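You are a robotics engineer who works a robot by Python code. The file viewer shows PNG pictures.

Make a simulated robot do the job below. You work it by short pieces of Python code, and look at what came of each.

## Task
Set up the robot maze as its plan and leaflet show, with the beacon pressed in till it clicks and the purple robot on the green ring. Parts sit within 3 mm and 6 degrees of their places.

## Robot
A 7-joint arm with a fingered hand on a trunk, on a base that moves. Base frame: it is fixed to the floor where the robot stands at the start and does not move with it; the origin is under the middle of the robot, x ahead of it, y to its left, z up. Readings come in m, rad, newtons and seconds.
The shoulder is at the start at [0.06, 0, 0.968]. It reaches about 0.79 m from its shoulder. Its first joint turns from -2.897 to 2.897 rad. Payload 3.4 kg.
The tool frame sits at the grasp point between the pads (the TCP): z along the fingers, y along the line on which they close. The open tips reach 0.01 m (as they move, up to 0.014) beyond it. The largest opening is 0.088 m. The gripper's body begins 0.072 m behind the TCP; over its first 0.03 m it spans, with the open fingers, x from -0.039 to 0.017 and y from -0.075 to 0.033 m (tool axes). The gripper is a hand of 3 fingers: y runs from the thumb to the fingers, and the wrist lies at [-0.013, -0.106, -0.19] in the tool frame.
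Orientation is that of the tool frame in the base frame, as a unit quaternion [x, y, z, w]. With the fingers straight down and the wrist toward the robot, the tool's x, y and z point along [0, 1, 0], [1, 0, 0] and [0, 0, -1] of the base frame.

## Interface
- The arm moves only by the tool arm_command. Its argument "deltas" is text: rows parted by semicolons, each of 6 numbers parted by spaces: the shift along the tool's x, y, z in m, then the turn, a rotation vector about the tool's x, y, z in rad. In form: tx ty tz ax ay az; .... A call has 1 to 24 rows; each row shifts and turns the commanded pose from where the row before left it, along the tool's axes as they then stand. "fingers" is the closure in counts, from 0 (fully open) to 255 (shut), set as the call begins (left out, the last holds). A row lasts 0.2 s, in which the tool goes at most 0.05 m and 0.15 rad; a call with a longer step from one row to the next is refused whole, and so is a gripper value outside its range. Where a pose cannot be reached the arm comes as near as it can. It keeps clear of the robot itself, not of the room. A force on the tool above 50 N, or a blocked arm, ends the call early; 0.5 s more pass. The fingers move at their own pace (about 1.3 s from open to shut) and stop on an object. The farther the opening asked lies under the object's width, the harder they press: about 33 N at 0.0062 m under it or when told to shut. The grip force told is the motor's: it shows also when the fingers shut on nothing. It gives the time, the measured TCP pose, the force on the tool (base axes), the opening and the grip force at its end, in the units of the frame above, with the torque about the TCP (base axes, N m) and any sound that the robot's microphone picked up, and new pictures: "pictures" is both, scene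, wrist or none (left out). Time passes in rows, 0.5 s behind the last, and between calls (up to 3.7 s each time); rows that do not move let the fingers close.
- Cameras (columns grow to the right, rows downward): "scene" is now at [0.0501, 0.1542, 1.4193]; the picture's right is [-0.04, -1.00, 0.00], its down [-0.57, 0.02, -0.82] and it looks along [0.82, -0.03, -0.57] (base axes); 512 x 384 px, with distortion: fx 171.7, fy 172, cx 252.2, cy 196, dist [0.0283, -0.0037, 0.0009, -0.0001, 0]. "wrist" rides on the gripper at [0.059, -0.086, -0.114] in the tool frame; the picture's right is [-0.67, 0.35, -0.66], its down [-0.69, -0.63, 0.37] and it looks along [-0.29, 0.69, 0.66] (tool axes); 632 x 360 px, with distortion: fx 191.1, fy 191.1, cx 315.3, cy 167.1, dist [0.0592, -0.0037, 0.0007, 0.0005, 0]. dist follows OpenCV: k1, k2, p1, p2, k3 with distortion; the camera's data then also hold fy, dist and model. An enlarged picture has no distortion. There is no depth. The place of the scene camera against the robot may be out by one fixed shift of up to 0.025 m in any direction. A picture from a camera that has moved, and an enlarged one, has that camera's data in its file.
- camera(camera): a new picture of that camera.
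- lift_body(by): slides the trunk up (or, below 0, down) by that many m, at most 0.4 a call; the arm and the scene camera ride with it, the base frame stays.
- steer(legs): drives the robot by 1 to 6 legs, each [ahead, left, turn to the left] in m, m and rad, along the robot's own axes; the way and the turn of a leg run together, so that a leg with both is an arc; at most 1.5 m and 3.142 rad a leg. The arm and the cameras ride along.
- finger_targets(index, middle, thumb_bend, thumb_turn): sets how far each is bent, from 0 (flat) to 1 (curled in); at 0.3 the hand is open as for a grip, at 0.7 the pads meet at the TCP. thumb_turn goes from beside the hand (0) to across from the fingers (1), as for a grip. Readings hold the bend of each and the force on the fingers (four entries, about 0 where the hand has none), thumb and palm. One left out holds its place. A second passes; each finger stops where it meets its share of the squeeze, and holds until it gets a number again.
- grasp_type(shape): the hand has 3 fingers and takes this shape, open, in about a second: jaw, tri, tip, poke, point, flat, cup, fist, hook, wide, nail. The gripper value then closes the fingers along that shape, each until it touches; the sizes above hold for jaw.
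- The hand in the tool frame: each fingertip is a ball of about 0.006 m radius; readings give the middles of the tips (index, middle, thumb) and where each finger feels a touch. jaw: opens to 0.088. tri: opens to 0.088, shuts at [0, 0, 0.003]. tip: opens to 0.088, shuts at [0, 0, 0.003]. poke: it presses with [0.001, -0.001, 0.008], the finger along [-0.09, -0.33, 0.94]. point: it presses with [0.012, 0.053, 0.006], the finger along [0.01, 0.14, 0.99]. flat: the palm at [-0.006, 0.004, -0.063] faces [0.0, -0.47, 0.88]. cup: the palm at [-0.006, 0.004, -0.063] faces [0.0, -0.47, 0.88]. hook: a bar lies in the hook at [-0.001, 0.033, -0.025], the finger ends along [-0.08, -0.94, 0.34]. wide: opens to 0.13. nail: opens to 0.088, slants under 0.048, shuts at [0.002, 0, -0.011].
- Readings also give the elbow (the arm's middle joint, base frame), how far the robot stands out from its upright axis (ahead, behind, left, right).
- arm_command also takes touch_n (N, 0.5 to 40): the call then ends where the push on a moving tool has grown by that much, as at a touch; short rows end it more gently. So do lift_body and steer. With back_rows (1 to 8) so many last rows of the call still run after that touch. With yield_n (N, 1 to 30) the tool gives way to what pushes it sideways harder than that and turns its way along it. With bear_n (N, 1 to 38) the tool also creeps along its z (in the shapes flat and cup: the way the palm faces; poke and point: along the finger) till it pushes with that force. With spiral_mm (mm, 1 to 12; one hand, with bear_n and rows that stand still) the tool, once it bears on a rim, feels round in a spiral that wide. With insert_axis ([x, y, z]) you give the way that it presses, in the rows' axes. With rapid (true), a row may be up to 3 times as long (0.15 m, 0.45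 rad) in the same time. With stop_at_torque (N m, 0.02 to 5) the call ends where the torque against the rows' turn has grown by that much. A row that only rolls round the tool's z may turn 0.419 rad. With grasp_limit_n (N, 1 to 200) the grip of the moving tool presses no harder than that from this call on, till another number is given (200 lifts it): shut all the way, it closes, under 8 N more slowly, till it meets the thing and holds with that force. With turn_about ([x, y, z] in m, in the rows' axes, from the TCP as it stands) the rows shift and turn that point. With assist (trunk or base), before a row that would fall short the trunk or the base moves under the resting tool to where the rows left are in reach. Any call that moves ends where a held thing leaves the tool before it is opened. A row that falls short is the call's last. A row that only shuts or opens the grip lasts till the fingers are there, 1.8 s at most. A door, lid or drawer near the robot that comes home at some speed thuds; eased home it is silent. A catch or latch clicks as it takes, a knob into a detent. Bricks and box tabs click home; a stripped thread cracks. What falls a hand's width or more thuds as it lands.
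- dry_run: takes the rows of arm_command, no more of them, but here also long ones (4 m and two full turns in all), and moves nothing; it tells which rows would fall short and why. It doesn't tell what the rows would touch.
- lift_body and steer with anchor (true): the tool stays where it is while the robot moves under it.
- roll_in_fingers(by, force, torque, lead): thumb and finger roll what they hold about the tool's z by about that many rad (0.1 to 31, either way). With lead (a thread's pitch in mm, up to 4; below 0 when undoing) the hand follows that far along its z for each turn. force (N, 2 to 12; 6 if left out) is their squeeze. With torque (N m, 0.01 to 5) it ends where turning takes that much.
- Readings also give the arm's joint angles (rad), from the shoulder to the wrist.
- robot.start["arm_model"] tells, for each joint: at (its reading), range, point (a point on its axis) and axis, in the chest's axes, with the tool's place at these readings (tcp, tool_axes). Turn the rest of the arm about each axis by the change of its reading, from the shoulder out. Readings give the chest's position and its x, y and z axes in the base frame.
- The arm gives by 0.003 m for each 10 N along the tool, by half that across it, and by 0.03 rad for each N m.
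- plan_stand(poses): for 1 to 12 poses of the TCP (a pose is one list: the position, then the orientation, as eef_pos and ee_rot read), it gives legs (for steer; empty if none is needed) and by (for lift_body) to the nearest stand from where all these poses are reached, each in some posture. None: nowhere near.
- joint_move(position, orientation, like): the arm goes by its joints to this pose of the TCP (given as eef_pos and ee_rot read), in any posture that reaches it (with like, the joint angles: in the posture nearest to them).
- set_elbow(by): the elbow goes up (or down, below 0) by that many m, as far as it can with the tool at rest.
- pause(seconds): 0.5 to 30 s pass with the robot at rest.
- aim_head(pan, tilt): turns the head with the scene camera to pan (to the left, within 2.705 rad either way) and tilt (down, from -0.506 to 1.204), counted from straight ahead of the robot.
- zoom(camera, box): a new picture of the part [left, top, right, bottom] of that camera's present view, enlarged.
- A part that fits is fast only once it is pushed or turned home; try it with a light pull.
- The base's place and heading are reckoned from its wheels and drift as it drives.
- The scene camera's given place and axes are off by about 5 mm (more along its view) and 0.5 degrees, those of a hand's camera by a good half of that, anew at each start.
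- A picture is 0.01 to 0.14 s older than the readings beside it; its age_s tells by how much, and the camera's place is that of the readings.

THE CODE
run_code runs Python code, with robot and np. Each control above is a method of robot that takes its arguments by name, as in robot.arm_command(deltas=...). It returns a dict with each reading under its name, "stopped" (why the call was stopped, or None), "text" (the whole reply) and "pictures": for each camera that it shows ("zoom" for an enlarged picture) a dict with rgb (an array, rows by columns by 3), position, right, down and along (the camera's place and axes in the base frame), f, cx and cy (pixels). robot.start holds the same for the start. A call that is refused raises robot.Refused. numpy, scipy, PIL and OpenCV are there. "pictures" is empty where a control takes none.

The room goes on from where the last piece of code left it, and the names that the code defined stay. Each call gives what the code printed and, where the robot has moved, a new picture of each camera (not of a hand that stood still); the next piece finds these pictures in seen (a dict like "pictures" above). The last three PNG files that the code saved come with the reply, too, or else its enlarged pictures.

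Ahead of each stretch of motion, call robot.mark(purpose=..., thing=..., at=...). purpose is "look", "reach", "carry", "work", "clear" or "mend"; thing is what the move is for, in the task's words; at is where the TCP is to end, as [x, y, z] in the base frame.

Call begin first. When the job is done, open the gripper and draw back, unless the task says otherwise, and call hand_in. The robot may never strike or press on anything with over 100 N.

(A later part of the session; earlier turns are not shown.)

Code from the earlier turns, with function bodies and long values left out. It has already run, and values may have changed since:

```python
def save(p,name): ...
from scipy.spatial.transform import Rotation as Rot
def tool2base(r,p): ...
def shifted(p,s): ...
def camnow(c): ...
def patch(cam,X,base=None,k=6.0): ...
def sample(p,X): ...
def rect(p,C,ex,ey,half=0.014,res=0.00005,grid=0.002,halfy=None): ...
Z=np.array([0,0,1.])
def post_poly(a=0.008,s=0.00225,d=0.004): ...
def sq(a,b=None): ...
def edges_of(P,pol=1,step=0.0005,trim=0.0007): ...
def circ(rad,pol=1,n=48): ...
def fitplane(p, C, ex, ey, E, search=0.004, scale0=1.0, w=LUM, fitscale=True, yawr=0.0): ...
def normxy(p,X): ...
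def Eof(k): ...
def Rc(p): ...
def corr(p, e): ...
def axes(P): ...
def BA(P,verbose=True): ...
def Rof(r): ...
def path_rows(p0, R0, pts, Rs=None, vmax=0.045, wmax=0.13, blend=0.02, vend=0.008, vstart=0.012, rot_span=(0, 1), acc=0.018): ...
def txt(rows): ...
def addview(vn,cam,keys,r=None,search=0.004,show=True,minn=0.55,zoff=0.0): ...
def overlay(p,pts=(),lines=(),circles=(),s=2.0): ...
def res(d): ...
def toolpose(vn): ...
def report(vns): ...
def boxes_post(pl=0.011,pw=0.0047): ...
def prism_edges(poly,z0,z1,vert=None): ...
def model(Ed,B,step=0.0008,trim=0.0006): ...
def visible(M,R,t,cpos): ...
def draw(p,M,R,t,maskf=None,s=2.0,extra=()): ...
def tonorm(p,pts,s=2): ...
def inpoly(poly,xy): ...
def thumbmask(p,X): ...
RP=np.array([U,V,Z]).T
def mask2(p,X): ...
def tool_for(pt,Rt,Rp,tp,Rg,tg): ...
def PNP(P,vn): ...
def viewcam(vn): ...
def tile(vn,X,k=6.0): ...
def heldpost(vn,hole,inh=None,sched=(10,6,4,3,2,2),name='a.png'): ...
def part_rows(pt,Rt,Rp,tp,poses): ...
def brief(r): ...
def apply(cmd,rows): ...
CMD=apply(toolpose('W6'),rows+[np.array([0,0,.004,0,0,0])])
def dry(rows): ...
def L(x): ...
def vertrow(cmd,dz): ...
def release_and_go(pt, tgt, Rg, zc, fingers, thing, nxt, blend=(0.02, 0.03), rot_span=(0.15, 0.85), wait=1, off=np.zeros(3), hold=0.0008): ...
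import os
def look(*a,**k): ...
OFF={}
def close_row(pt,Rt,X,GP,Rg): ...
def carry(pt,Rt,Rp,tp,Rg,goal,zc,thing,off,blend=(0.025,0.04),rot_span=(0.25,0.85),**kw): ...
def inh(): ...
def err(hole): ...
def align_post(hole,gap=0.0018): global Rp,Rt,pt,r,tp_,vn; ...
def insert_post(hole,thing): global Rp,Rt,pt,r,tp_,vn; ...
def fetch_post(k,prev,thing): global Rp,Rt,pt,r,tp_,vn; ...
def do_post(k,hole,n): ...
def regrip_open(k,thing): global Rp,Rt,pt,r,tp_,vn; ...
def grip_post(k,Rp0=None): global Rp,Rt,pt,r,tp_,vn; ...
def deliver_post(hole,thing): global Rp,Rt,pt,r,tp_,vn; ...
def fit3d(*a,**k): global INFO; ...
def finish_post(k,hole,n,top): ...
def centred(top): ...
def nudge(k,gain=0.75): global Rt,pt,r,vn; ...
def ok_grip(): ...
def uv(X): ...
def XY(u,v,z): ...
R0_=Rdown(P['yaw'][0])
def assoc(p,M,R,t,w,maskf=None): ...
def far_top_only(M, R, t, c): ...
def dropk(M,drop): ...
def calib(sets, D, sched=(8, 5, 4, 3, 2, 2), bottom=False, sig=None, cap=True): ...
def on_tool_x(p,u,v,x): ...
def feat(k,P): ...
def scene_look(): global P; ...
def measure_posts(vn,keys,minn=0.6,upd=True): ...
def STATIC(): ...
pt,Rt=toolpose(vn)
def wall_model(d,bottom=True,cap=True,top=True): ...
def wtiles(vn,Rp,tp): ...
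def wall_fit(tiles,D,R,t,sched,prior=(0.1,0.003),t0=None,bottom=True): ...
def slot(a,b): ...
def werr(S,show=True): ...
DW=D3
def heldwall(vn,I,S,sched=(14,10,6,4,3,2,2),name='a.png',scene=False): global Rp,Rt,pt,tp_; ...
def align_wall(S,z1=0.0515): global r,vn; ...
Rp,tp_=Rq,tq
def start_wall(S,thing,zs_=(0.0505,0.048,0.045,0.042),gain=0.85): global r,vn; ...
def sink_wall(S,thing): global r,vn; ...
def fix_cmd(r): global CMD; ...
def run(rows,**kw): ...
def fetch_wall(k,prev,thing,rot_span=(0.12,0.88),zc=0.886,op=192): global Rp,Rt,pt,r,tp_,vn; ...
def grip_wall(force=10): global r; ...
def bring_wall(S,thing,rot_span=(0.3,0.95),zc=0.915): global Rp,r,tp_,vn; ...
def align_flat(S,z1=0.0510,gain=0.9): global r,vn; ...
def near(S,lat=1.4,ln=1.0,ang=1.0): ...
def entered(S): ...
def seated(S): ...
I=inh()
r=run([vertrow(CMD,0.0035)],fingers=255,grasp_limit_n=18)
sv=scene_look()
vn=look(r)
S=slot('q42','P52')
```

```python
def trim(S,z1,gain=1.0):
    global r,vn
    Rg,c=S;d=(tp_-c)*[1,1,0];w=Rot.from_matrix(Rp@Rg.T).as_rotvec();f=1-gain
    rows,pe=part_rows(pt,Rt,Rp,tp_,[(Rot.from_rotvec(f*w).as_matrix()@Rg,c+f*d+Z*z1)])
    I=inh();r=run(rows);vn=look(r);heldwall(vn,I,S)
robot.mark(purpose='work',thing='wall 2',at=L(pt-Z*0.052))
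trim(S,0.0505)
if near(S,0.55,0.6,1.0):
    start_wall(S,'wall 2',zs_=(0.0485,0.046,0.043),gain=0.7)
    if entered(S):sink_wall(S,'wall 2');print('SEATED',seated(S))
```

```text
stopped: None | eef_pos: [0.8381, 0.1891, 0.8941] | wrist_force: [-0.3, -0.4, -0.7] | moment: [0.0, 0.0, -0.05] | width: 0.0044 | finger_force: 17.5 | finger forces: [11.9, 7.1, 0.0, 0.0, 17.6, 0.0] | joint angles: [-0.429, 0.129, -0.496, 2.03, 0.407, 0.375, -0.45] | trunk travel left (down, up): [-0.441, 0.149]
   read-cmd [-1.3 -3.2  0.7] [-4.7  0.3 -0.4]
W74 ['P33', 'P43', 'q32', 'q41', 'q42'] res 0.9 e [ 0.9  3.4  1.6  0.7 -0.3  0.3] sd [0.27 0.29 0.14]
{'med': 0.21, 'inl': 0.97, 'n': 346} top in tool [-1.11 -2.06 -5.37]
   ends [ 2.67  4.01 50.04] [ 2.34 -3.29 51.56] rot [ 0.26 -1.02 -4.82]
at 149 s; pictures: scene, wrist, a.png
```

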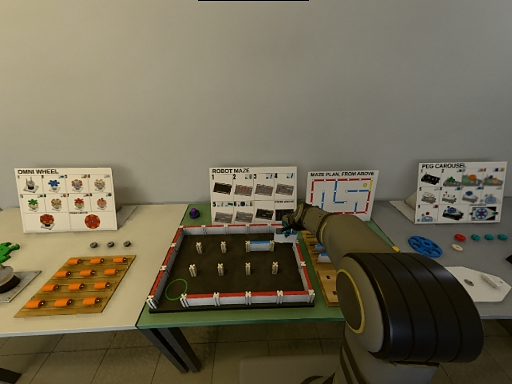

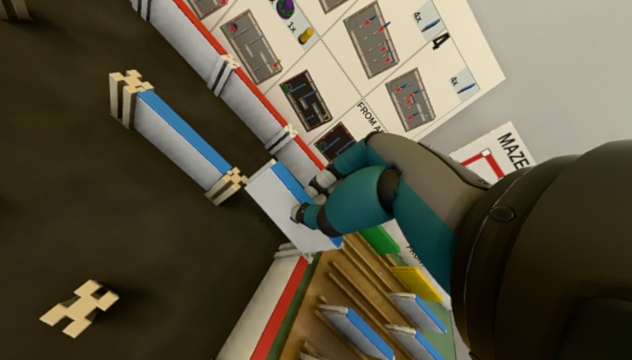

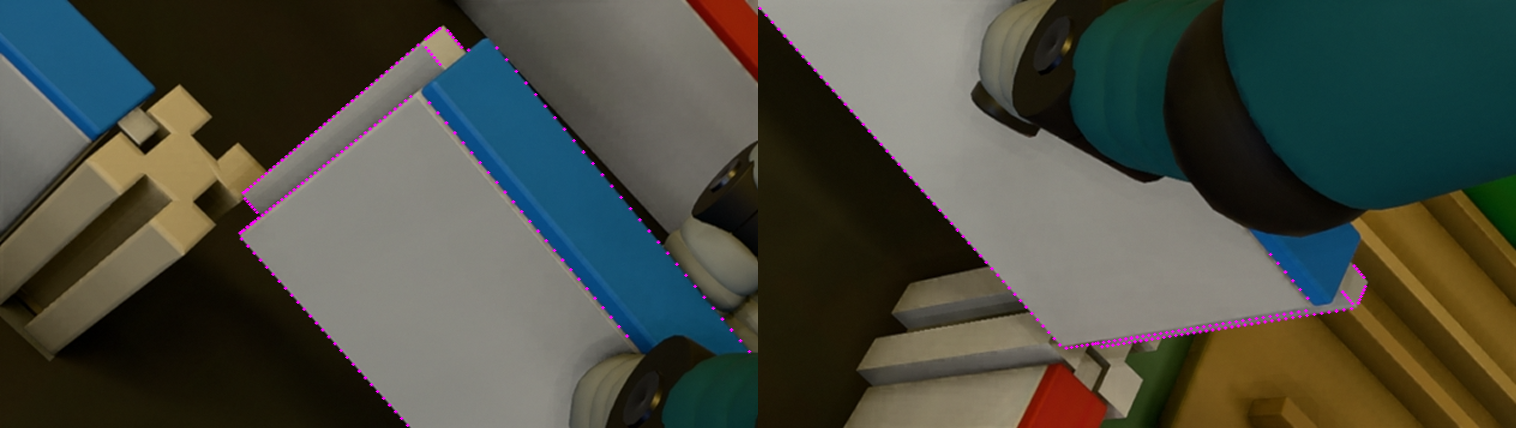

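```python
print(r['fingertips'],r['touch'],r['bend'])
robot.mark(purpose='mend',thing='wall 2',at=L(pt+Z*0.002))
I=inh();r=run([vertrow(CMD,0.0025)]+[np.zeros(6)]*3,fingers=255,grasp_limit_n=9);print(r['fingertips'],r['touch'],r['bend'])
vn=look(r);heldwall(vn,I,S,sched=(30,20,14,10,6,4,3,2,2))
def inhand():print('   in hand',np.degrees(Rot.from_matrix(Rt.T@Rp@(R0_.T@RP).T).as_rotvec()).round(2))
inhand()
I=inh();r=robot.pause(seconds=1.0);brief(r);print(r['fingertips'],r['bend']);vn=look(r);heldwall(vn,I,S);inhand()
```

```text
[[0.0022, 0.008, 0.0032], [-0.0082, 0.0069, 0.0035], [0.0001, -0.0084, 0.0031]] [[0.0024, 0.0056, 0.0037], [-0.0074, 0.0034, 0.0029], [-0.0005, -0.005, 0.0029]] [0.69, 0.69, 0.68, 1.0]
stopped: None | eef_pos: [0.8382, 0.1902, 0.897] | wrist_force: [0.0, 0.2, -1.1] | mean force: [-0.06, 0.0, -0.11] | moment: [0.06, 0.0, -0.02] | width: 0.0042 | finger_force: 9.5 | finger forces: [5.8, 4.6, 0.0, 0.0, 10.4, 0.1] | joint angles: [-0.433, 0.124, -0.499, 2.026, 0.394, 0.384, -0.442] | trunk travel left (down, up): [-0.441, 0.149]
   read-cmd [-1.2 -2.1  1.1] [-4.7  0.3 -0.4]
[[0.0044, 0.0078, 0.0033], [-0.0091, 0.0081, 0.0039], [-0.0015, -0.0101, 0.0037]] [[0.0047, 0.0039, 0.003], [-0.0098, 0.0038, 0.0043], [-0.0008, -0.0057, 0.0036]] [0.69, 0.68, 0.68, 1.0]
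W75 ['P33', 'P43', 'P52', 'q32', 'q41', 'q42'] res 1.9 e [ 0.   5.2  0.3  1.5 -0.1  0.6] sd [0.29 0.22 0.12]
{'med': 0.19, 'inl': 0.89, 'n': 336} top in tool [-1.06 -2.   -4.76]
   ends [ 1.79 -4.17 53.37] [ 1.52  2.75 52.85] rot [-0.7   0.32  4.58]
   in hand [ 1.04 -0.19  0.44]
stopped: None | eef_pos: [0.8382, 0.1901, 0.8969] | wrist_force: [0.0, 0.6, -0.4] | mean force: [0.04, -0.12, -0.18] | moment: [0.01, -0.01, 0.01] | width: 0.0042 | finger_force: 8.9 | finger forces: [5.8, 4.7, 0.0, 0.0, 10.3, 0.0] | joint angles: [-0.433, 0.124, -0.499, 2.026, 0.394, 0.384, -0.442] | trunk travel left (down, up): [-0.441, 0.149]
[[0.0044, 0.0078, 0.0033], [-0.0091, 0.0081, 0.0039], [-0.0015, -0.0101, 0.0037]] [0.69, 0.68, 0.68, 1.0]
W76 ['P33', 'P43', 'P52', 'q32', 'q41', 'q42'] res 1.8 e [ 0.   5.2  0.4  1.5 -0.1  0.5] sd [0.29 0.22 0.12]
{'med': 0.21, 'inl': 0.89, 'n': 340} top in tool [-1.02 -1.93 -4.69]
   ends [ 1.78 -3.99 53.22] [ 1.52  2.68 52.76] rot [-0.7   0.28  4.41]
   in hand [ 1.03 -0.23  0.61]
at 151 s; pictures: scene, wrist, a.png
```

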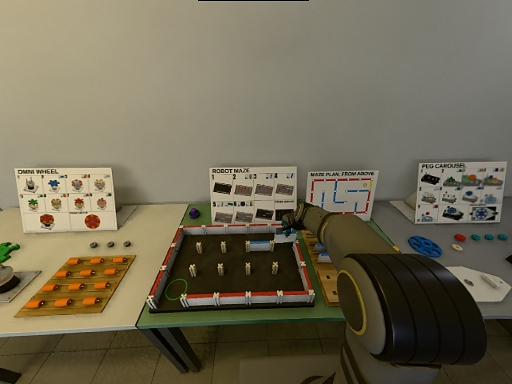

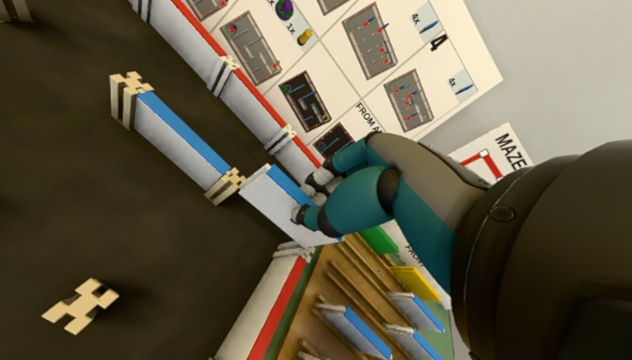

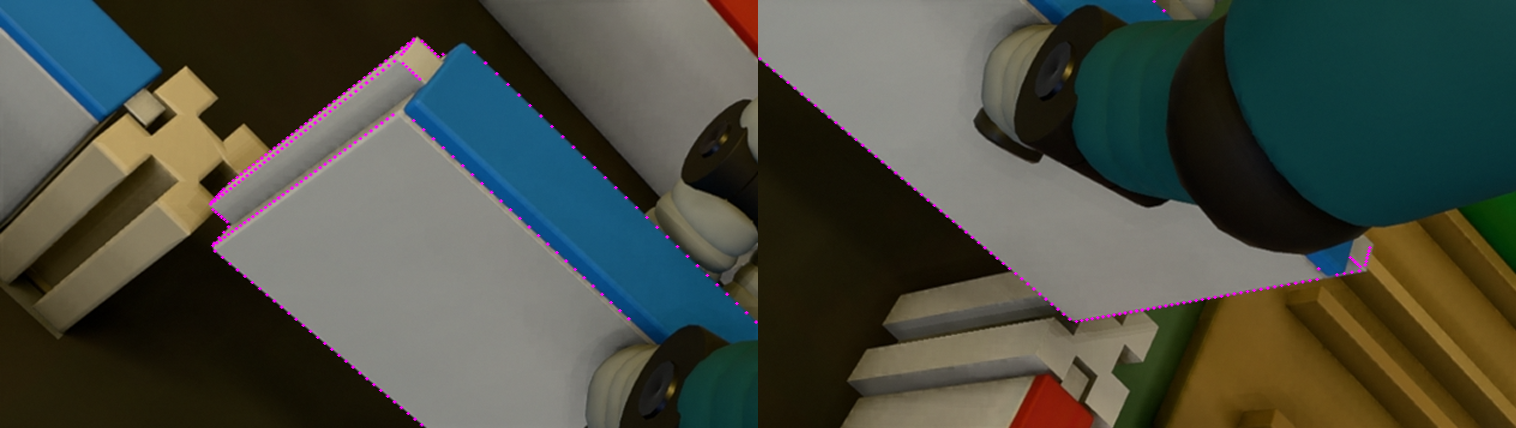

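```python
robot.mark(purpose='work',thing='wall 2',at=L(pt-Z*0.053))
align_flat(S,0.0512,gain=1.0);inhand()
if not near(S,0.55,0.6,1.0) and near(S,2,2,2):trim(S,0.0503,0.8);inhand()
if near(S,0.55,0.6,1.0):
    start_wall(S,'wall 2',zs_=(0.0485,0.046,0.043),gain=0.7)
    if entered(S):sink_wall(S,'wall 2');print('SEATED',seated(S))
```

```text
stopped: None | eef_pos: [0.8378, 0.192, 0.894] | wrist_force: [-0.1, 0.5, -0.3] | moment: [0.0, 0.0, 0.01] | width: 0.0061 | finger_force: 8.7 | finger forces: [5.5, 3.8, 0.0, 0.0, 9.2, 0.1] | joint angles: [-0.506, 0.117, -0.543, 2.049, 0.257, 0.333, -0.236] | trunk travel left (down, up): [-0.441, 0.149]
   read-cmd [-1.3 -1.9 -0.1] [ 3.6 -1.   3.4]
W77 ['P33', 'P43', 'q32', 'q41', 'q42'] res 1.0 e [-0.3  2.1  0.6  0.5 -0.5  0.8] sd [0.26 0.29 0.14]
{'med': 0.2, 'inl': 0.91, 'n': 382} top in tool [-0.81 -2.25 -5.52]
   ends [-0.74  2.66 52.26] [-0.87 -2.04 51.95] rot [ 0.14  0.2  -3.1 ]
   in hand [ 1.21 -0.32  4.08]
at 152 s; pictures: scene, wrist, a.png
```

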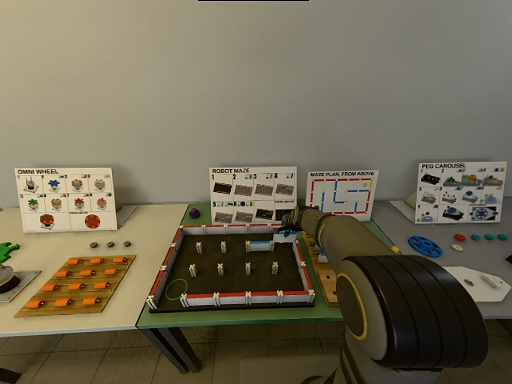

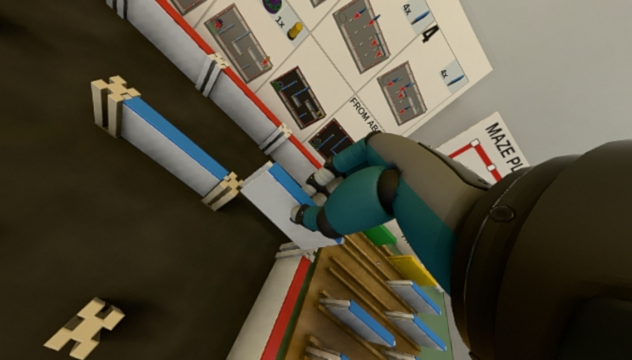

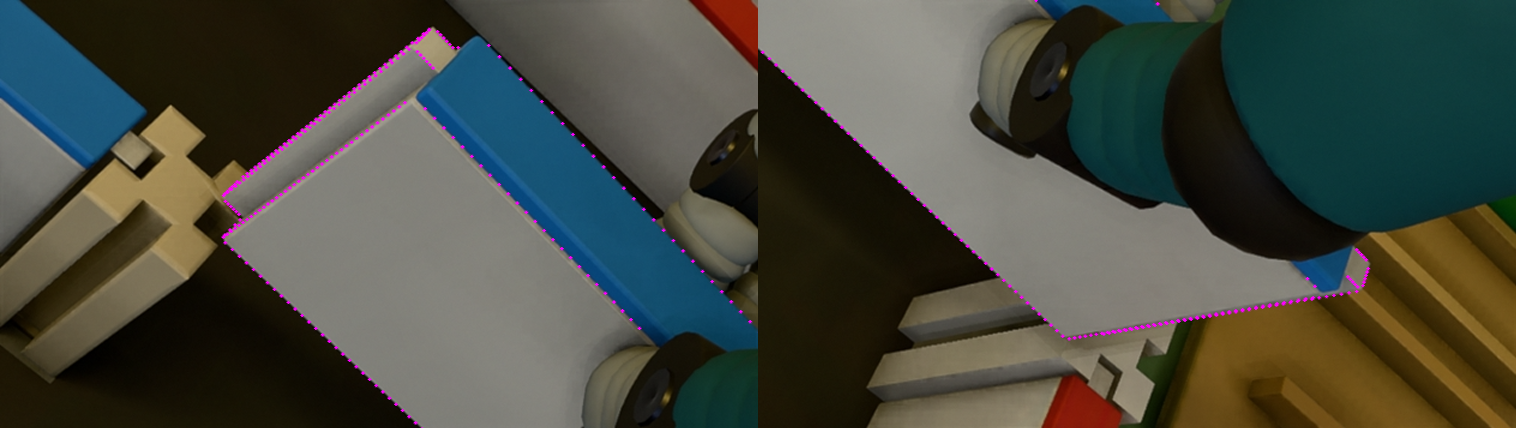

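```python
print(r['fingertips'],r['bend'])
I=inh();r=robot.pause(seconds=0.5);brief(r);print(r['fingertips'],r['bend']);vn=look(r);heldwall(vn,I,S);inhand()
align_flat(S,0.0512,gain=1.0);inhand();print(r['fingertips'])
if not near(S,0.55,0.6,1.0) and near(S,2,2,2):trim(S,0.0503,0.8);inhand()
if near(S,0.55,0.6,1.0):
    start_wall(S,'wall 2',zs_=(0.0485,0.046,0.043),gain=0.7)
    if entered(S):sink_wall(S,'wall 2');print('SEATED',seated(S))
```

```text
[[0.0031, 0.0079, 0.0031], [-0.0087, 0.0085, 0.0029], [0.0001, -0.0099, 0.002]] [0.69, 0.68, 0.67, 1.0]
stopped: None | eef_pos: [0.8377, 0.1919, 0.8938] | wrist_force: [0.2, 0.8, -0.1] | mean force: [0.15, 0.01, -0.61] | moment: [0.01, 0.02, -0.01] | width: 0.0061 | finger_force: 9.1 | finger forces: [5.5, 3.8, 0.0, 0.0, 9.3, 0.0] | joint angles: [-0.506, 0.117, -0.545, 2.049, 0.257, 0.333, -0.236] | trunk travel left (down, up): [-0.441, 0.149]
[[0.0031, 0.0079, 0.0031], [-0.0087, 0.0085, 0.0029], [0.0001, -0.0099, 0.002]] [0.69, 0.68, 0.67, 1.0]
W78 ['P33', 'P43', 'q32', 'q41', 'q42'] res 1.0 e [-0.5  2.2  0.7  0.4 -0.5  0.9] sd [0.26 0.29 0.14]
{'med': 0.18, 'inl': 0.91, 'n': 381} top in tool [-0.82 -2.18 -5.43]
   ends [-0.62  2.66 52.  ] [-0.75 -2.08 51.69] rot [ 0.1   0.2  -3.13]
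   in hand [ 1.23 -0.31  4.08]
stopped: None | eef_pos: [0.8382, 0.1915, 0.8956] | wrist_force: [-0.5, -0.9, 0.1] | moment: [0.0, 0.0, 0.02] | width: 0.0061 | finger_force: 9.3 | finger forces: [5.6, 3.8, 0.0, 0.0, 9.3, 0.1] | joint angles: [-0.445, 0.122, -0.499, 2.044, 0.372, 0.346, -0.401] | trunk travel left (down, up): [-0.441, 0.149]
   read-cmd [-0.7 -2.   2.2] [ 4.1 -2.5  1.9]
W79 ['P33', 'P43', 'q32', 'q41', 'q42'] res 1.0 e [ 0.4  0.8  0.8 -0.4  0.1 -0.1] sd [0.26 0.29 0.14]
{'med': 0.18, 'inl': 0.93, 'n': 381} top in tool [-0.83 -2.17 -5.41]
   ends [-0.01  0.87 51.1 ] [-0.01  0.71 50.93] rot [ 0.08  0.11 -0.1 ]
   in hand [ 1.24 -0.3   4.1 ]
[[0.0031, 0.0079, 0.0031], [-0.0087, 0.0085, 0.0029], [0.0001, -0.0099, 0.002]]
stopped: None | eef_pos: [0.8393, 0.1925, 0.8926] | wrist_force: [-0.7, -0.7, -0.1] | moment: [-0.02, 0.01, -0.01] | width: 0.0061 | finger_force: 9.5 | finger forces: [5.6, 3.7, 0.0, 0.2, 9.3, 0.1] | joint angles: [-0.443, 0.122, -0.497, 2.047, 0.375, 0.34, -0.403] | trunk travel left (down, up): [-0.441, 0.149]
   read-cmd [ 0.9 -0.9 -0.1] [ 5.9 -3.1  0.5]
W80 ['P33', 'P43', 'q32', 'q41', 'q42'] res 1.0 e [ 0.5  2.2  1.6 -0.   0.4 -0.8] sd [0.26 0.28 0.14]
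{'med': 0.17, 'inl': 0.91, 'n': 381} top in tool [-0.83 -2.18 -5.41]
   ends [-0.24  0.4  49.71] [-0.24  0.21 49.55] rot [ 0.09  0.1  -0.12]
   in hand [ 1.24 -0.3   4.11]
stopped: None | eef_pos: [0.8379, 0.1916, 0.8866] | wrist_force: [0.1, 0.2, 0.6] | moment: [0.01, 0.04, 0.02] | width: 0.0061 | finger_force: 8.6 | finger forces: [5.5, 3.8, 0.1, 0.0, 9.4, 0.0] | joint angles: [-0.431, 0.136, -0.489, 2.053, 0.4, 0.333, -0.428] | trunk travel left (down, up): [-0.441, 0.149]
   read-cmd [-0.3 -1.6  0.5] [ 3.1  4.1 -1. ]
W81 ['P33', 'P43', 'q32', 'q41', 'q42'] res 1.0 e [-1.1  1.7 -1.3  0.8 -0.7  0.7] sd [0.25 0.28 0.13]
{'med': 0.19, 'inl': 0.86, 'n': 374} top in tool [-0.84 -2.18 -5.37]
   ends [ 0.26 -1.04 43.75] [ 0.26 -0.89 43.54] rot [-0.19  0.13  0.1 ]
stopped: None | eef_pos: [0.8379, 0.1922, 0.8435] | wrist_force: [-0.9, 0.8, 4.6] | moment: [0.04, 0.05, 0.0] | width: 0.0055 | finger_force: 8.5 | finger forces: [5.8, 4.6, 0.1, 0.0, 10.1, 0.1] | joint angles: [-0.269, 0.22, -0.316, 2.107, 0.651, 0.194, -0.682] | trunk travel left (down, up): [-0.441, 0.149]
   read-cmd [-0.9 -1.3  3.5] [ 2.5 -5.3  0.6]
W82 ['P33', 'P43', 'P52', 'q32', 'q41', 'q42'] res 1.9 e [ 0.3  3.3 -0.   0.3  0.4  0.8] sd [0.18 0.14 0.07]
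{'med': 0.2, 'inl': 0.7, 'n': 290} top in tool [-0.51 -2.05 -5.66]
   ends [-0.    0.35  0.36] [-0.    0.21  0.44] rot [ 0.8  -0.05 -0.09]
SEATED True
at 158 s; pictures: scene, wrist, a.png
```

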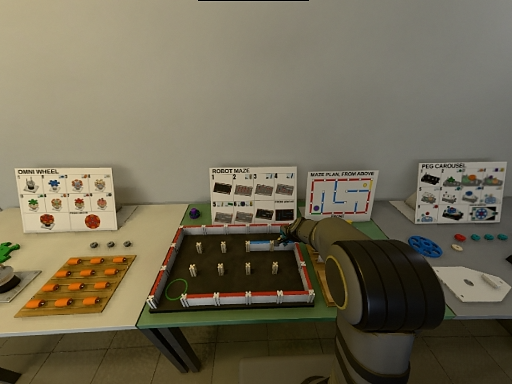

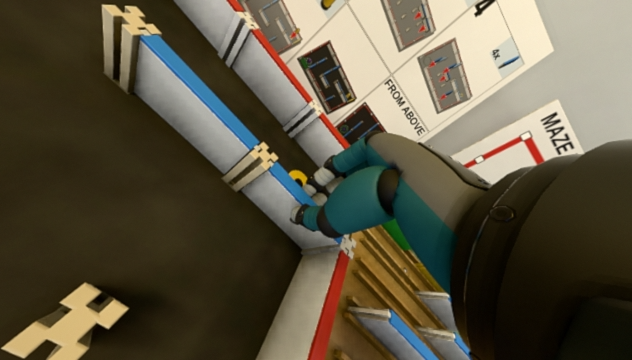

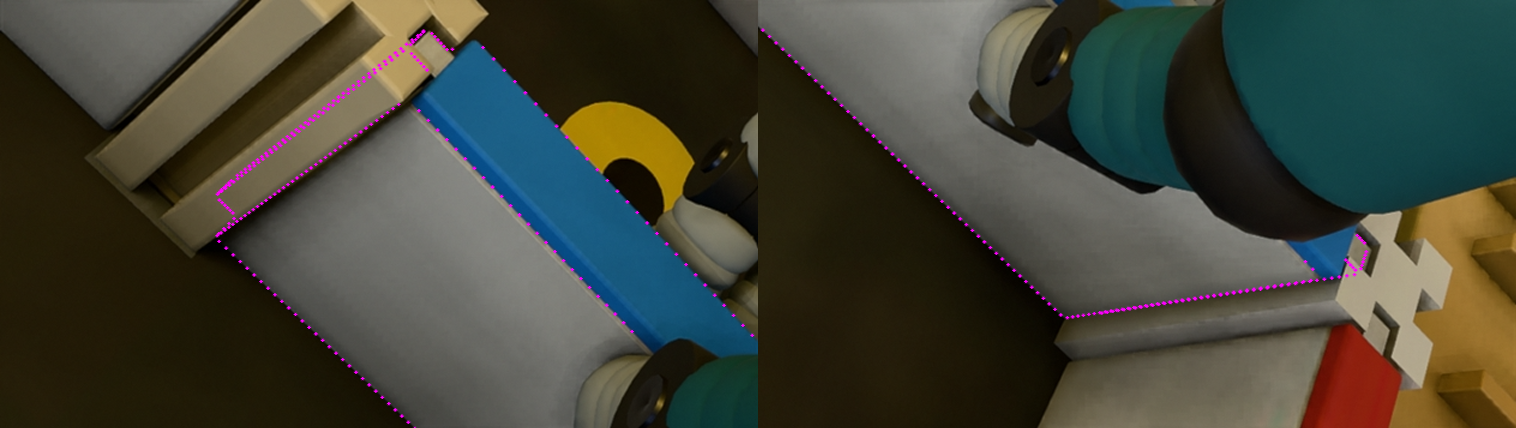

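```python
OFF['rack']=np.array([-0.0018,0.0038,0.0020]);OFF['mazew']=np.array([0.0,0.003,0.0012]);GW=np.array([-0.001,-0.0015,-0.013])
def grip_wall(force=10):
    global r,vn,pt,Rt,Rp,tp_
    r=run([np.zeros(6)],fingers=255,grasp_limit_n=force);print(r['fingertips'])
    I=inh();vn=look(r,keys=['P52','P53','P51','P43','bh']);pt,Rt=toolpose(vn);Rp=Rt@I[0];tp_=pt+Rt@I[1];tl=wtiles(vn,Rp,tp_)
    Rp,tp_,info,M=wall_fit(tl,DW,Rp,tp_,(30,20,14,10,6,4,3),prior=(0.04,0.001),bottom=False)
    print(info,'gripped top in tool',(Rt.T@(tp_+0.05*Rp[:,2]-pt)*1000).round(1));inhand()
    save(np.hstack([draw(t,M,Rp,tp_,thumbmask,1.2) for t in tl]),'b.png')
    return r['finger forces'][0]>0.8 and r['finger forces'][1]>0.8 and 0.003<r['width']<0.012
def carry(pt,Rt,Rp,tp,Rg,goal,zc,thing,off,blend=(0.025,0.04),rot_span=(0.25,0.85),pre=(),**kw):
    pg,Rn=tool_for(pt,Rt,Rp,tp,Rg,goal);tg=pg+off
    r0=[vertrow(CMD,d) for d in pre];c=apply(CMD,r0)
    rows,ps=path_rows(c[0],c[1],[np.r_[c[0][:2],zc],np.r_[tg[:2],zc],tg],Rn,blend=list(blend),vstart=0.016 if pre else 0.008,acc=0.014,vend=0.006,rot_span=rot_span,**kw)
    rows=r0+rows;dry(rows);robot.mark(purpose='carry',thing=thing,at=L(pg));return run(rows)
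def bring_wall(S,thing,rot_span=(0.15,0.9),zc=0.915,hov=0.061):
    global r,vn,Rp,tp_
    Rn=Rt@R0_.T@RP;e=Rt.T@(tp_+0.05*Rp[:,2]-pt);Rp=Rn;tp_=pt+Rt@np.array([e[0],-0.0018,e[2]+0.05]);I=inh()
    r=carry(pt,Rt,Rp,tp_,S[0],S[1]+Z*hov,zc,thing,OFF['mazew'],blend=(0.03,0.02),rot_span=rot_span,pre=(0.004,0.008));print(r['fingertips'])
    vn=look(r);heldwall(vn,I,S,sched=(45,35,28,20,14,10,6,4,3,2,2));inhand();print('cmd-vis',((CMD[0]-pt)*1000).round(1))
e=fetch_wall('L1','wall 2','wall 3')
if abs(e[1]-GW[1])<0.0025 and abs(e[0])<0.004 and grip_wall():
    S=slot('q11','q12');bring_wall(S,'wall 3')
```

```text
stopped: None | eef_pos: [0.8375, 0.1924, 0.8431] | wrist_force: [-0.1, -0.2, -0.9] | moment: [-0.01, 0.01, 0.01] | width: 0.013 | finger_force: 0.0 | finger forces: [0.1, 0.0, 0.0, 0.0, 0.0, 0.0] | joint angles: [-0.279, 0.218, -0.325, 2.108, 0.641, 0.195, -0.67] | trunk travel left (down, up): [-0.441, 0.149]
   read-cmd [-1.3 -1.1  1.2] [-0.8 -3.   0.6]
stopped: None | eef_pos: [0.8755, 0.0215, 0.8235] | wrist_force: [0.3, 0.2, -0.2] | moment: [0.0, -0.02, 0.01] | width: 0.021 | finger_force: 0.0 | finger forces: [0.0, 0.0, 0.0, 0.0, 0.0, 0.1] | joint angles: [0.143, 0.384, -0.389, 1.962, 1.122, 0.463, -1.407] | trunk travel left (down, up): [-0.441, 0.149]
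   read-cmd [-0.5 -1.2  0.2] [-0.4  2.8  3.1]
W83 ['P52', 'P53'] res 0.1 e [0.1 1.7 0.6 0.8 0.4 0.2] sd [0.6  0.37 0.46]
{'med': 0.52, 'inl': 0.55, 'n': 216} wall top in tool [ -1.4  -2.  -15.3] map [ -1.5  -0.8 -13. ] cmd-vis [-0.9  3.5  2. ]
stopped: None | eef_pos: [0.8753, 0.0214, 0.8233] | wrist_force: [0.4, -0.5, -0.2] | mean force: [0.09, 0.17, 0.12] | moment: [0.01, -0.03, -0.01] | width: 0.004 | finger_force: 9.9 | finger forces: [5.8, 3.4, 0.0, 0.0, 9.0, 0.0] | joint angles: [0.145, 0.382, -0.389, 1.962, 1.122, 0.461, -1.407] | trunk travel left (down, up): [-0.441, 0.149]
   read-cmd [-0.7 -1.3 -0. ] [-0.4  2.8  3.1]
[[0.0047, 0.0089, 0.0036], [-0.0086, 0.0103, 0.0032], [0.0005, -0.0089, 0.0028]]
W84 ['P52', 'P53'] res 0.1 e [0.2 1.9 0.6 0.9 0.5 0.2] sd [0.6  0.37 0.46]
{'med': 0.36, 'inl': 0.72, 'n': 289} gripped top in tool [ -1.2  -0.4 -13.6]
   in hand [-0.92 -1.46  1.57]
stopped: None | eef_pos: [0.6893, 0.5164, 0.8963] | wrist_force: [-0.1, 0.1, -1.0] | moment: [0.0, -0.02, -0.02] | width: 0.004 | finger_force: 9.8 | finger forces: [6.6, 3.9, 0.0, 0.0, 10.5, 0.0] | joint angles: [-0.557, 0.625, 0.002, 1.288, 0.67, 0.967, -1.328] | trunk travel left (down, up): [-0.441, 0.149]
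   read-cmd [-1.6  0.9  1.1] [-0.6  4.   5.5]
[[0.006, 0.0075, 0.0032], [-0.0099, 0.0095, 0.0034], [0.0005, -0.0089, 0.0028]]
W85 ['P00', 'P01', 'P10', 'P13', 'q11', 'q12', 'q21'] res 0.7 e [-0.1  1.3  0.8 -0.  -0.1 -0.1] sd [0.23 0.19 0.09]
{'med': 0.23, 'inl': 0.87, 'n': 341} top in tool [ -1.68  -0.97 -14.31]
   ends [ 0.03  2.49 62.93] [ 0.02  3.4  62.62] rot [-0.75  0.2   0.6 ]
   in hand [ 0.81  0.14 -0.36]
cmd-vis [1.  0.4 0.1]
at 167 s; pictures: scene, wrist, b.png, a.png
```

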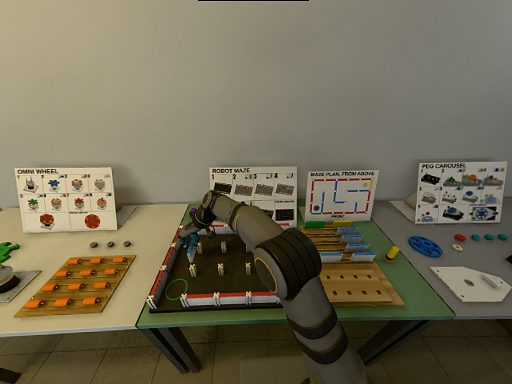

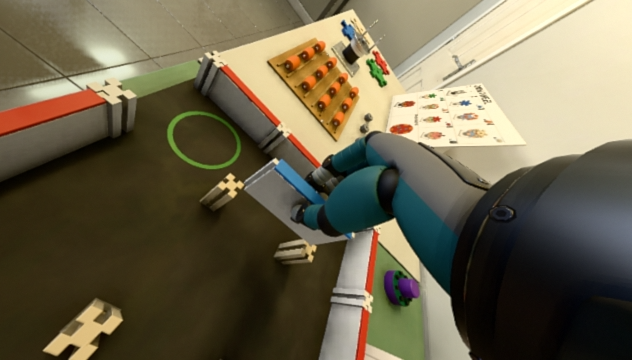

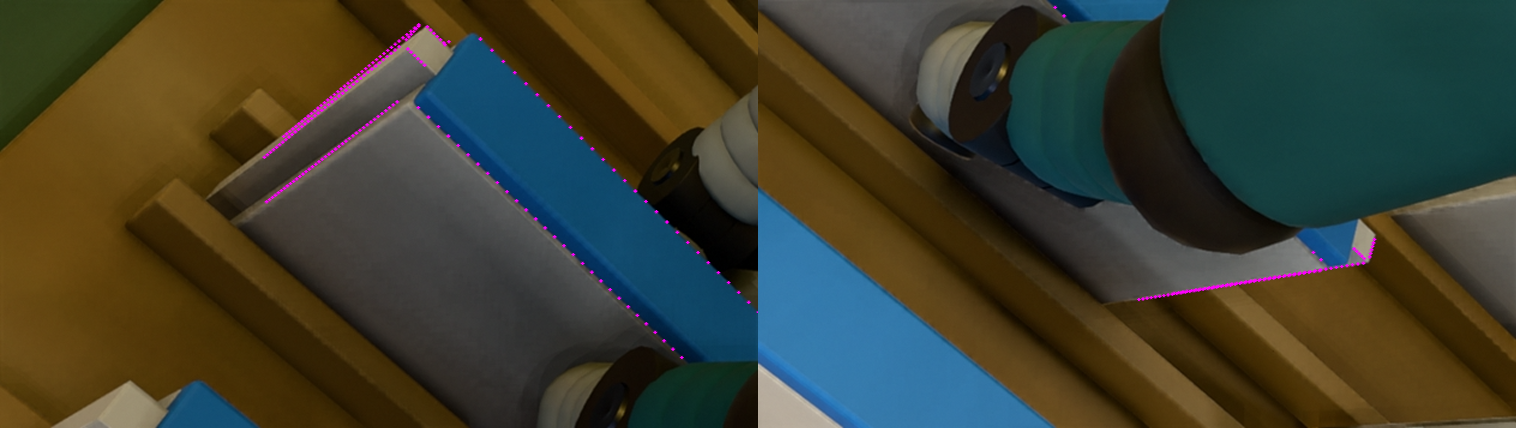

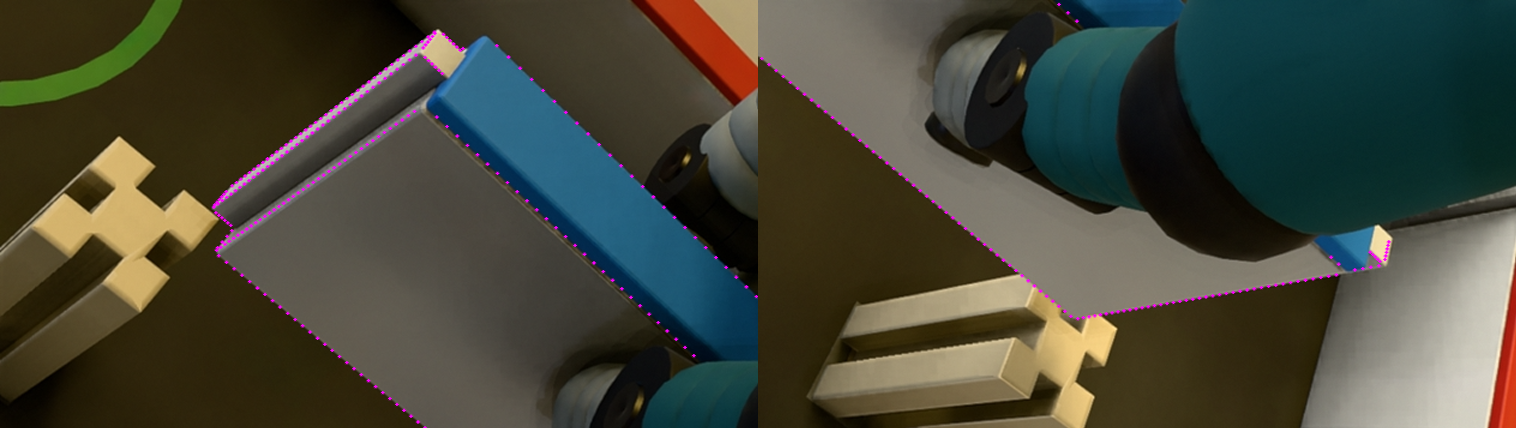

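```python
def stereo():
    sv=scene_look();a,b,info,M=wall_fit(wtiles(vn,Rp,tp_)+[tile(sv,tp_+0.025*Z)],DW,Rp,tp_,(4,3,2,2))
    print('stereo minus wrist',info,np.degrees(Rot.from_matrix(a@Rp.T).as_rotvec()).round(2),(RP.T@(b-tp_)*1000).round(2));return sv
def set_wall(S,thing):
    align_wall(S,0.0512);inhand()
    if not near(S,0.7,0.7,1.0) and near(S,2.5,2,2):trim(S,0.0503,0.8);inhand()
    if near(S,0.7,0.7,1.0):
        start_wall(S,thing,zs_=(0.0485,0.046,0.043),gain=0.7)
        if entered(S):sink_wall(S,thing);print('SEATED',seated(S));return seated(S)
    print('NOT IN');return False
stereo()
set_wall(S,'wall 3')
```

```text
S86 ['P00', 'P01', 'P02', 'P03', 'P10', 'P20', 'P30', 'P53'] res 0.5 e [-0.9 -0.   0.   0.  -0.3  0.1] sd [0.55 0.66 0.32]
stereo minus wrist {'med': 0.24, 'inl': 0.79, 'n': 712} [-0.02  0.02  0.03] [ 0.03 -0.01  0.05]
stopped: None | eef_pos: [0.6906, 0.5121, 0.8859] | wrist_force: [-0.2, 0.8, 0.0] | moment: [-0.02, -0.02, -0.01] | width: 0.004 | finger_force: 10.3 | finger forces: [6.6, 3.9, 0.0, 0.1, 10.4, 0.0] | joint angles: [-0.539, 0.613, 0.014, 1.351, 0.695, 0.915, -1.372] | trunk travel left (down, up): [-0.441, 0.149]
   read-cmd [-1.2 -0.1  2.2] [ 0.8 -2.2  4. ]
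W87 ['P00', 'P10', 'P13', 'q11', 'q21'] res 0.5 e [ 0.2  1.7  0.3 -0.2 -0.2 -0. ] sd [0.24 0.2  0.08]
{'med': 0.25, 'inl': 0.86, 'n': 341} top in tool [ -1.7   -0.92 -14.26]
   ends [-0.12 -1.08 50.85] [-0.12 -1.23 51.36] rot [-0.17 -0.33 -0.1 ]
   in hand [ 0.85  0.14 -0.33]
stopped: None | eef_pos: [0.6914, 0.5118, 0.8847] | wrist_force: [-0.3, -0.4, -1.3] | moment: [0.01, 0.01, 0.0] | width: 0.004 | finger_force: 9.8 | finger forces: [6.6, 4.0, 0.0, 0.1, 10.5, 0.0] | joint angles: [-0.532, 0.62, 0.019, 1.346, 0.705, 0.92, -1.377] | trunk travel left (down, up): [-0.441, 0.149]
   read-cmd [-0.4 -1.3  1.8] [2.7 1.1 2.4]
W88 ['P00', 'P01', 'P10', 'P13', 'q11', 'q21'] res 0.6 e [ 0.4  2.2 -0.3  0.4 -0.7 -1. ] sd [0.22 0.19 0.07]
{'med': 0.24, 'inl': 0.85, 'n': 341} top in tool [ -1.7   -0.91 -14.26]
   ends [-0.2  -0.53 49.95] [-0.2  -0.69 49.65] rot [ 0.31  0.19 -0.1 ]
   in hand [ 0.86  0.13 -0.33]
stopped: None | eef_pos: [0.6914, 0.5128, 0.8768] | wrist_force: [-0.5, -1.3, -0.1] | moment: [0.01, 0.04, 0.01] | width: 0.004 | finger_force: 10.0 | finger forces: [6.5, 3.9, 0.0, 0.0, 10.5, 0.0] | joint angles: [-0.538, 0.632, 0.017, 1.346, 0.698, 0.908, -1.375] | trunk travel left (down, up): [-0.441, 0.149]
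   read-cmd [-0.3 -0.8  0.7] [-2.3  3.3  1.1]
W89 ['P00', 'P10', 'P13', 'q11', 'q21'] res 0.5 e [-1.4  1.7  0.5 -0.3  0.2  0.6] sd [0.22 0.19 0.08]
{'med': 0.27, 'inl': 0.81, 'n': 330} top in tool [ -1.69  -0.95 -14.29]
   ends [-0.23 -0.07 43.08] [-0.23 -0.2  42.82] rot [-0.32  0.17 -0.09]
stopped: None | eef_pos: [0.6907, 0.5107, 0.8342] | wrist_force: [1.1, -0.7, 5.4] | moment: [0.02, 0.02, -0.01] | width: 0.0045 | finger_force: 9.8 | finger forces: [7.3, 4.5, 0.0, 0.1, 11.5, 0.0] | joint angles: [-0.539, 0.693, 0.012, 1.4, 0.778, 0.824, -1.491] | trunk travel left (down, up): [-0.441, 0.149]
   read-cmd [-1.1 -2.9  3.6] [-0.3  3.8 -2.4]
W90 ['P10', 'P13', 'q11', 'q12'] res 2.4 e [ 1.5 -1.3 -0.3  0.6  0.5  0.1] sd [0.31 0.32 0.08]
{'med': 0.18, 'inl': 0.68, 'n': 285} top in tool [ -0.88  -1.51 -15.71]
   ends [-0.99 -0.52  1.03] [-0.99 -0.78  1.04] rot [ 0.22 -0.   -0.17]
SEATED False
at 172 s; pictures: scene, wrist, a.png
```

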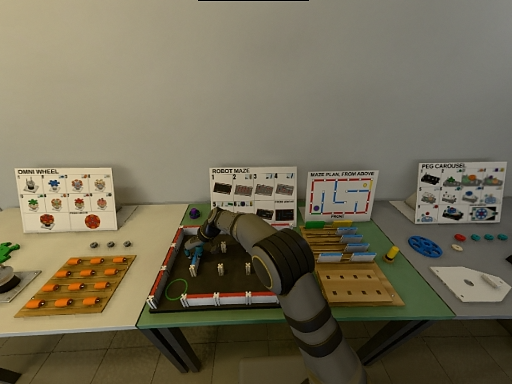

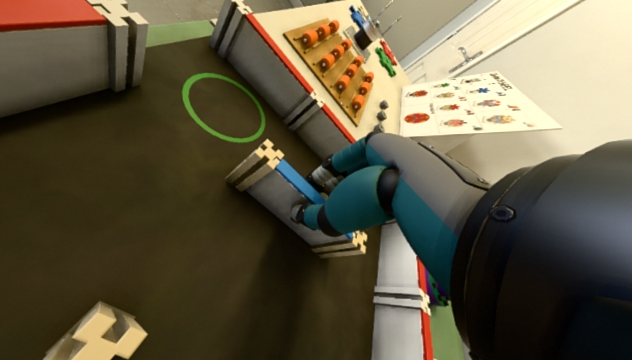

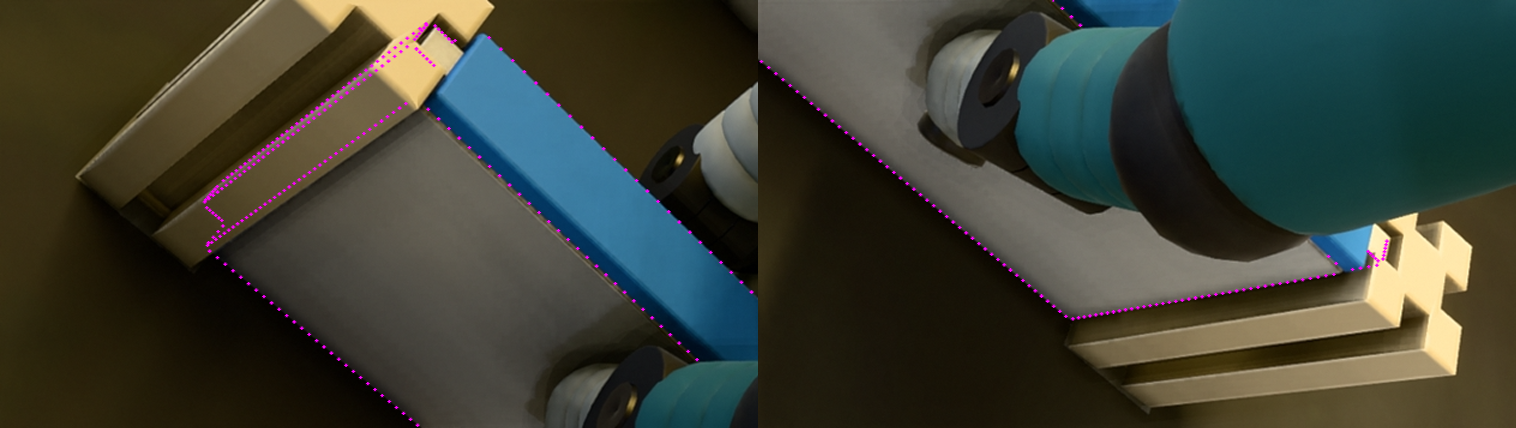

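```python
def sink_wall(S,thing):
    global r,vn,pt,Rt,Rp,tp_
    Rg,c=S;z0=tp_[2]-c[2];d=(tp_-c)*[1,1,0]*0.3
    rows,pe=part_rows(pt,Rt,Rp,tp_,[(Rg,c+d+Z*z) for z in list(np.linspace(z0,0.002,7)[1:])+[-0.002]])
    I=inh();r=run(rows,touch_n=7);vn=look(r);pt,Rt=toolpose(vn);Rp=Rt@I[0];tp_=pt+Rt@I[1];werr(S)
    M=wall_model(DW);M=dropk(M,np.abs(M['X'][:,0])>0.039);save(np.hstack([draw(t,M,Rp,tp_,thumbmask,1.2) for t in wtiles(vn,Rp,tp_)]),'a.png')
def seated(S):
    e,a=werr(S,False);return e[:,2].max()<0.6 and np.abs(e[:,:2]).max()<1.8
OFF['w90']=np.array([0.0005,0.0012,0.0004]);OFF['w0']=np.array([0.0,0.003,0.0012]);OFF['rack']=np.array([-0.0012,0.0036,0.0020])
def do_wall(k,a,b,prev,thing,key):
    global S
    e=fetch_wall(k,prev,thing)
    if not(abs(e[1]-GW[1])<0.0025 and abs(e[0])<0.004):print('off');return False
    if not grip_wall():print('bad grip');return False
    os.remove('b.png');OFF['mazew']=OFF[key];S=slot(a,b);bring_wall(S,thing)
    OFF[key]=0.5*OFF[key]+0.5*(CMD[0]-pt)
    e,an=werr(S,False)
    if INFO['inl']<0.75 or e[:,2].min()<55 or np.abs(an).max()>6:print('check');return False
    return set_wall(S,thing)
sv=scene_look();measure_posts(sv,['q21','q22','q31','q41'],minn=0.6)
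do_wall('L0','q22','P23','wall 3','wall 4','w90')
```

```text
S91 ['P00', 'P01', 'P02', 'P03', 'P10', 'P20', 'P30', 'P53'] res 0.4 e [-0.6  0.1  0.  -0.  -0.2 -0. ] sd [0.55 0.66 0.32]
S91 q21 [0.25 0.14] -0.3 0.78 
S91 q22 [-0.19 -0.49] 0.4 0.64 
S91 q31 [-0.2  -0.06] 0.2 0.8 
S91 q41 [1.48 1.54] 1.5 0.21 REJ
stopped: None | eef_pos: [0.6901, 0.5119, 0.8341] | wrist_force: [-0.4, 0.2, -0.1] | moment: [0.01, 0.0, 0.02] | width: 0.0142 | finger_force: 0.3 | finger forces: [0.0, 0.0, 0.0, 0.1, 0.0, 0.1] | joint angles: [-0.538, 0.696, 0.012, 1.396, 0.777, 0.826, -1.489] | trunk travel left (down, up): [-0.441, 0.149]
   read-cmd [-1.7 -1.7  1.6] [-2.3  3.5 -0.4]
stopped: None | eef_pos: [0.8319, 0.0085, 0.8243] | wrist_force: [0.6, 0.6, 0.7] | moment: [0.02, 0.0, -0.04] | width: 0.0185 | finger_force: 0.0 | finger forces: [0.0, 0.1, 0.0, 0.0, 0.0, 0.0] | joint angles: [0.129, 0.257, -0.454, 2.14, 1.183, 0.457, -1.548] | trunk travel left (down, up): [-0.441, 0.149]
   read-cmd [-1.4 -1.5  1. ] [0.8 4.4 1.5]
W92 ['P52', 'P53', 'P51'] res 0.2 e [0.2 2.3 0.6 0.7 0.3 1. ] sd [0.42 0.28 0.26]
{'med': 0.19, 'inl': 0.84, 'n': 202} wall top in tool [ -0.9   0.7 -12.6] map [ -0.6   0.7 -12. ] cmd-vis [0.8 4.6 1. ]
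stopped: None | eef_pos: [0.8318, 0.0089, 0.8243] | wrist_force: [0.2, 0.4, 0.4] | mean force: [0.22, 0.24, -0.03] | moment: [0.01, 0.0, 0.01] | width: 0.0036 | finger_force: 9.9 | finger forces: [7.5, 2.8, 0.1, 0.1, 10.2, 0.0] | joint angles: [0.129, 0.255, -0.454, 2.14, 1.183, 0.456, -1.548] | trunk travel left (down, up): [-0.441, 0.149]
   read-cmd [-1.5 -1.1  1. ] [1.2 1.6 1.5]
[[0.0049, 0.0091, 0.0043], [-0.0096, 0.0097, 0.0031], [-0.0002, -0.0076, 0.0037]]
W93 ['P52', 'P53', 'P51'] res 0.3 e [0.4 2.2 0.4 0.5 0.3 1. ] sd [0.42 0.28 0.26]
{'med': 0.21, 'inl': 0.77, 'n': 246} gripped top in tool [ -0.5  -1.3 -13.6]
   in hand [-1.12 -0.61  0.13]
stopped: None | eef_pos: [0.8156, 0.4445, 0.8971] | wrist_force: [0.1, 0.2, -0.1] | moment: [-0.04, -0.03, -0.01] | width: 0.0027 | finger_force: 10.2 | finger forces: [7.4, 2.9, 0.1, 0.1, 10.2, 0.0] | joint angles: [-0.337, 0.86, -0.098, 0.904, 0.735, 1.255, -1.473] | trunk travel left (down, up): [-0.441, 0.149]
   read-cmd [-0.2 -1.1  2.7] [2.  0.3 0.1]
[[0.0049, 0.0091, 0.0043], [-0.0096, 0.0097, 0.0031], [-0.0002, -0.0076, 0.0037]]
W94 ['P01', 'P23', 'q11', 'q12', 'q21', 'q22', 'q32'] res 3.0 e [-1.   1.4 -0.3  1.   0.9 -0.6] sd [0.27 0.17 0.11]
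{'med': 0.26, 'inl': 0.88, 'n': 321} top in tool [ -1.3   -0.51 -12.92]
   ends [ 0.96 -0.91 60.54] [ 0.93  1.02 62.  ] rot [-0.42 -0.97  1.27]
   in hand [ 0.53 -0.87 -1.42]
cmd-vis [ 0.9  2.2 -0.5]
stopped: None | eef_pos: [0.8148, 0.4437, 0.8864] | wrist_force: [0.5, -0.1, -0.6] | moment: [0.0, -0.01, -0.03] | width: 0.0027 | finger_force: 10.2 | finger forces: [7.3, 2.9, 0.0, 0.0, 10.2, 0.0] | joint angles: [-0.33, 0.871, -0.093, 0.923, 0.745, 1.237, -1.475] | trunk travel left (down, up): [-0.441, 0.149]
   read-cmd [-0.8 -1.5  2. ] [ 1.4 -1.6  6.1]
W95 ['P01', 'P03', 'q11', 'q12', 'q21', 'q22', 'q32'] res 2.9 e [ 0.2  2.1  0.7 -0.2  0.4  0.7] sd [0.18 0.19 0.09]
{'med': 0.22, 'inl': 0.86, 'n': 324} top in tool [ -1.31  -0.44 -12.81]
   ends [-0.01 -0.42 50.97] [-0.01  0.1  50.98] rot [-0.02 -0.01  0.35]
   in hand [ 0.58 -0.88 -1.4 ]
stopped: None | eef_pos: [0.8157, 0.4427, 0.8789] | wrist_force: [-0.7, 0.6, 0.1] | moment: [0.01, 0.01, -0.05] | width: 0.0027 | finger_force: 9.7 | finger forces: [7.3, 2.8, 0.0, 0.0, 10.2, 0.1] | joint angles: [-0.332, 0.873, -0.089, 0.942, 0.747, 1.215, -1.482] | trunk travel left (down, up): [-0.441, 0.149]
   read-cmd [ 0.1 -2.6  2.5] [ 1.1 -1.7  0.2]
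W96 ['P01', 'P03', 'q11', 'q12', 'q21', 'q22', 'q32'] res 3.1 e [ 0.3  0.5  0.5  0.7  0.8 -0.4] sd [0.17 0.18 0.09]
{'med': 0.23, 'inl': 0.81, 'n': 317} top in tool [ -1.31  -0.42 -12.77]
   ends [ 0.35  0.09 43.16] [ 0.35 -0.13 43.14] rot [-0.09  0.01 -0.14]
stopped: None | eef_pos: [0.8141, 0.4423, 0.8359] | wrist_force: [-1.1, 0.0, 5.6] | moment: [0.02, 0.0, 0.0] | width: 0.0027 | finger_force: 10.1 | finger forces: [7.7, 3.3, 0.0, 0.1, 10.8, 0.0] | joint angles: [-0.319, 0.916, -0.063, 1.011, 0.763, 1.122, -1.557] | trunk travel left (down, up): [-0.441, 0.149]
   read-cmd [-1.2 -2.8  4.6] [ 1.8 -3.6 -2.3]
W97 ['P02', 'P03', 'P23', 'q12', 'q21', 'q22'] res 0.8 e [-0.9  0.7  0.6 -0.9  1.2  1.2] sd [0.15 0.17 0.08]
   ends [-0.04 -0.42 -0.44] [-0.04 -0.7  -0.2 ] rot [-0.02 -0.16 -0.19]
SEATED True
at 188 s; pictures: scene, wrist, a.png
```

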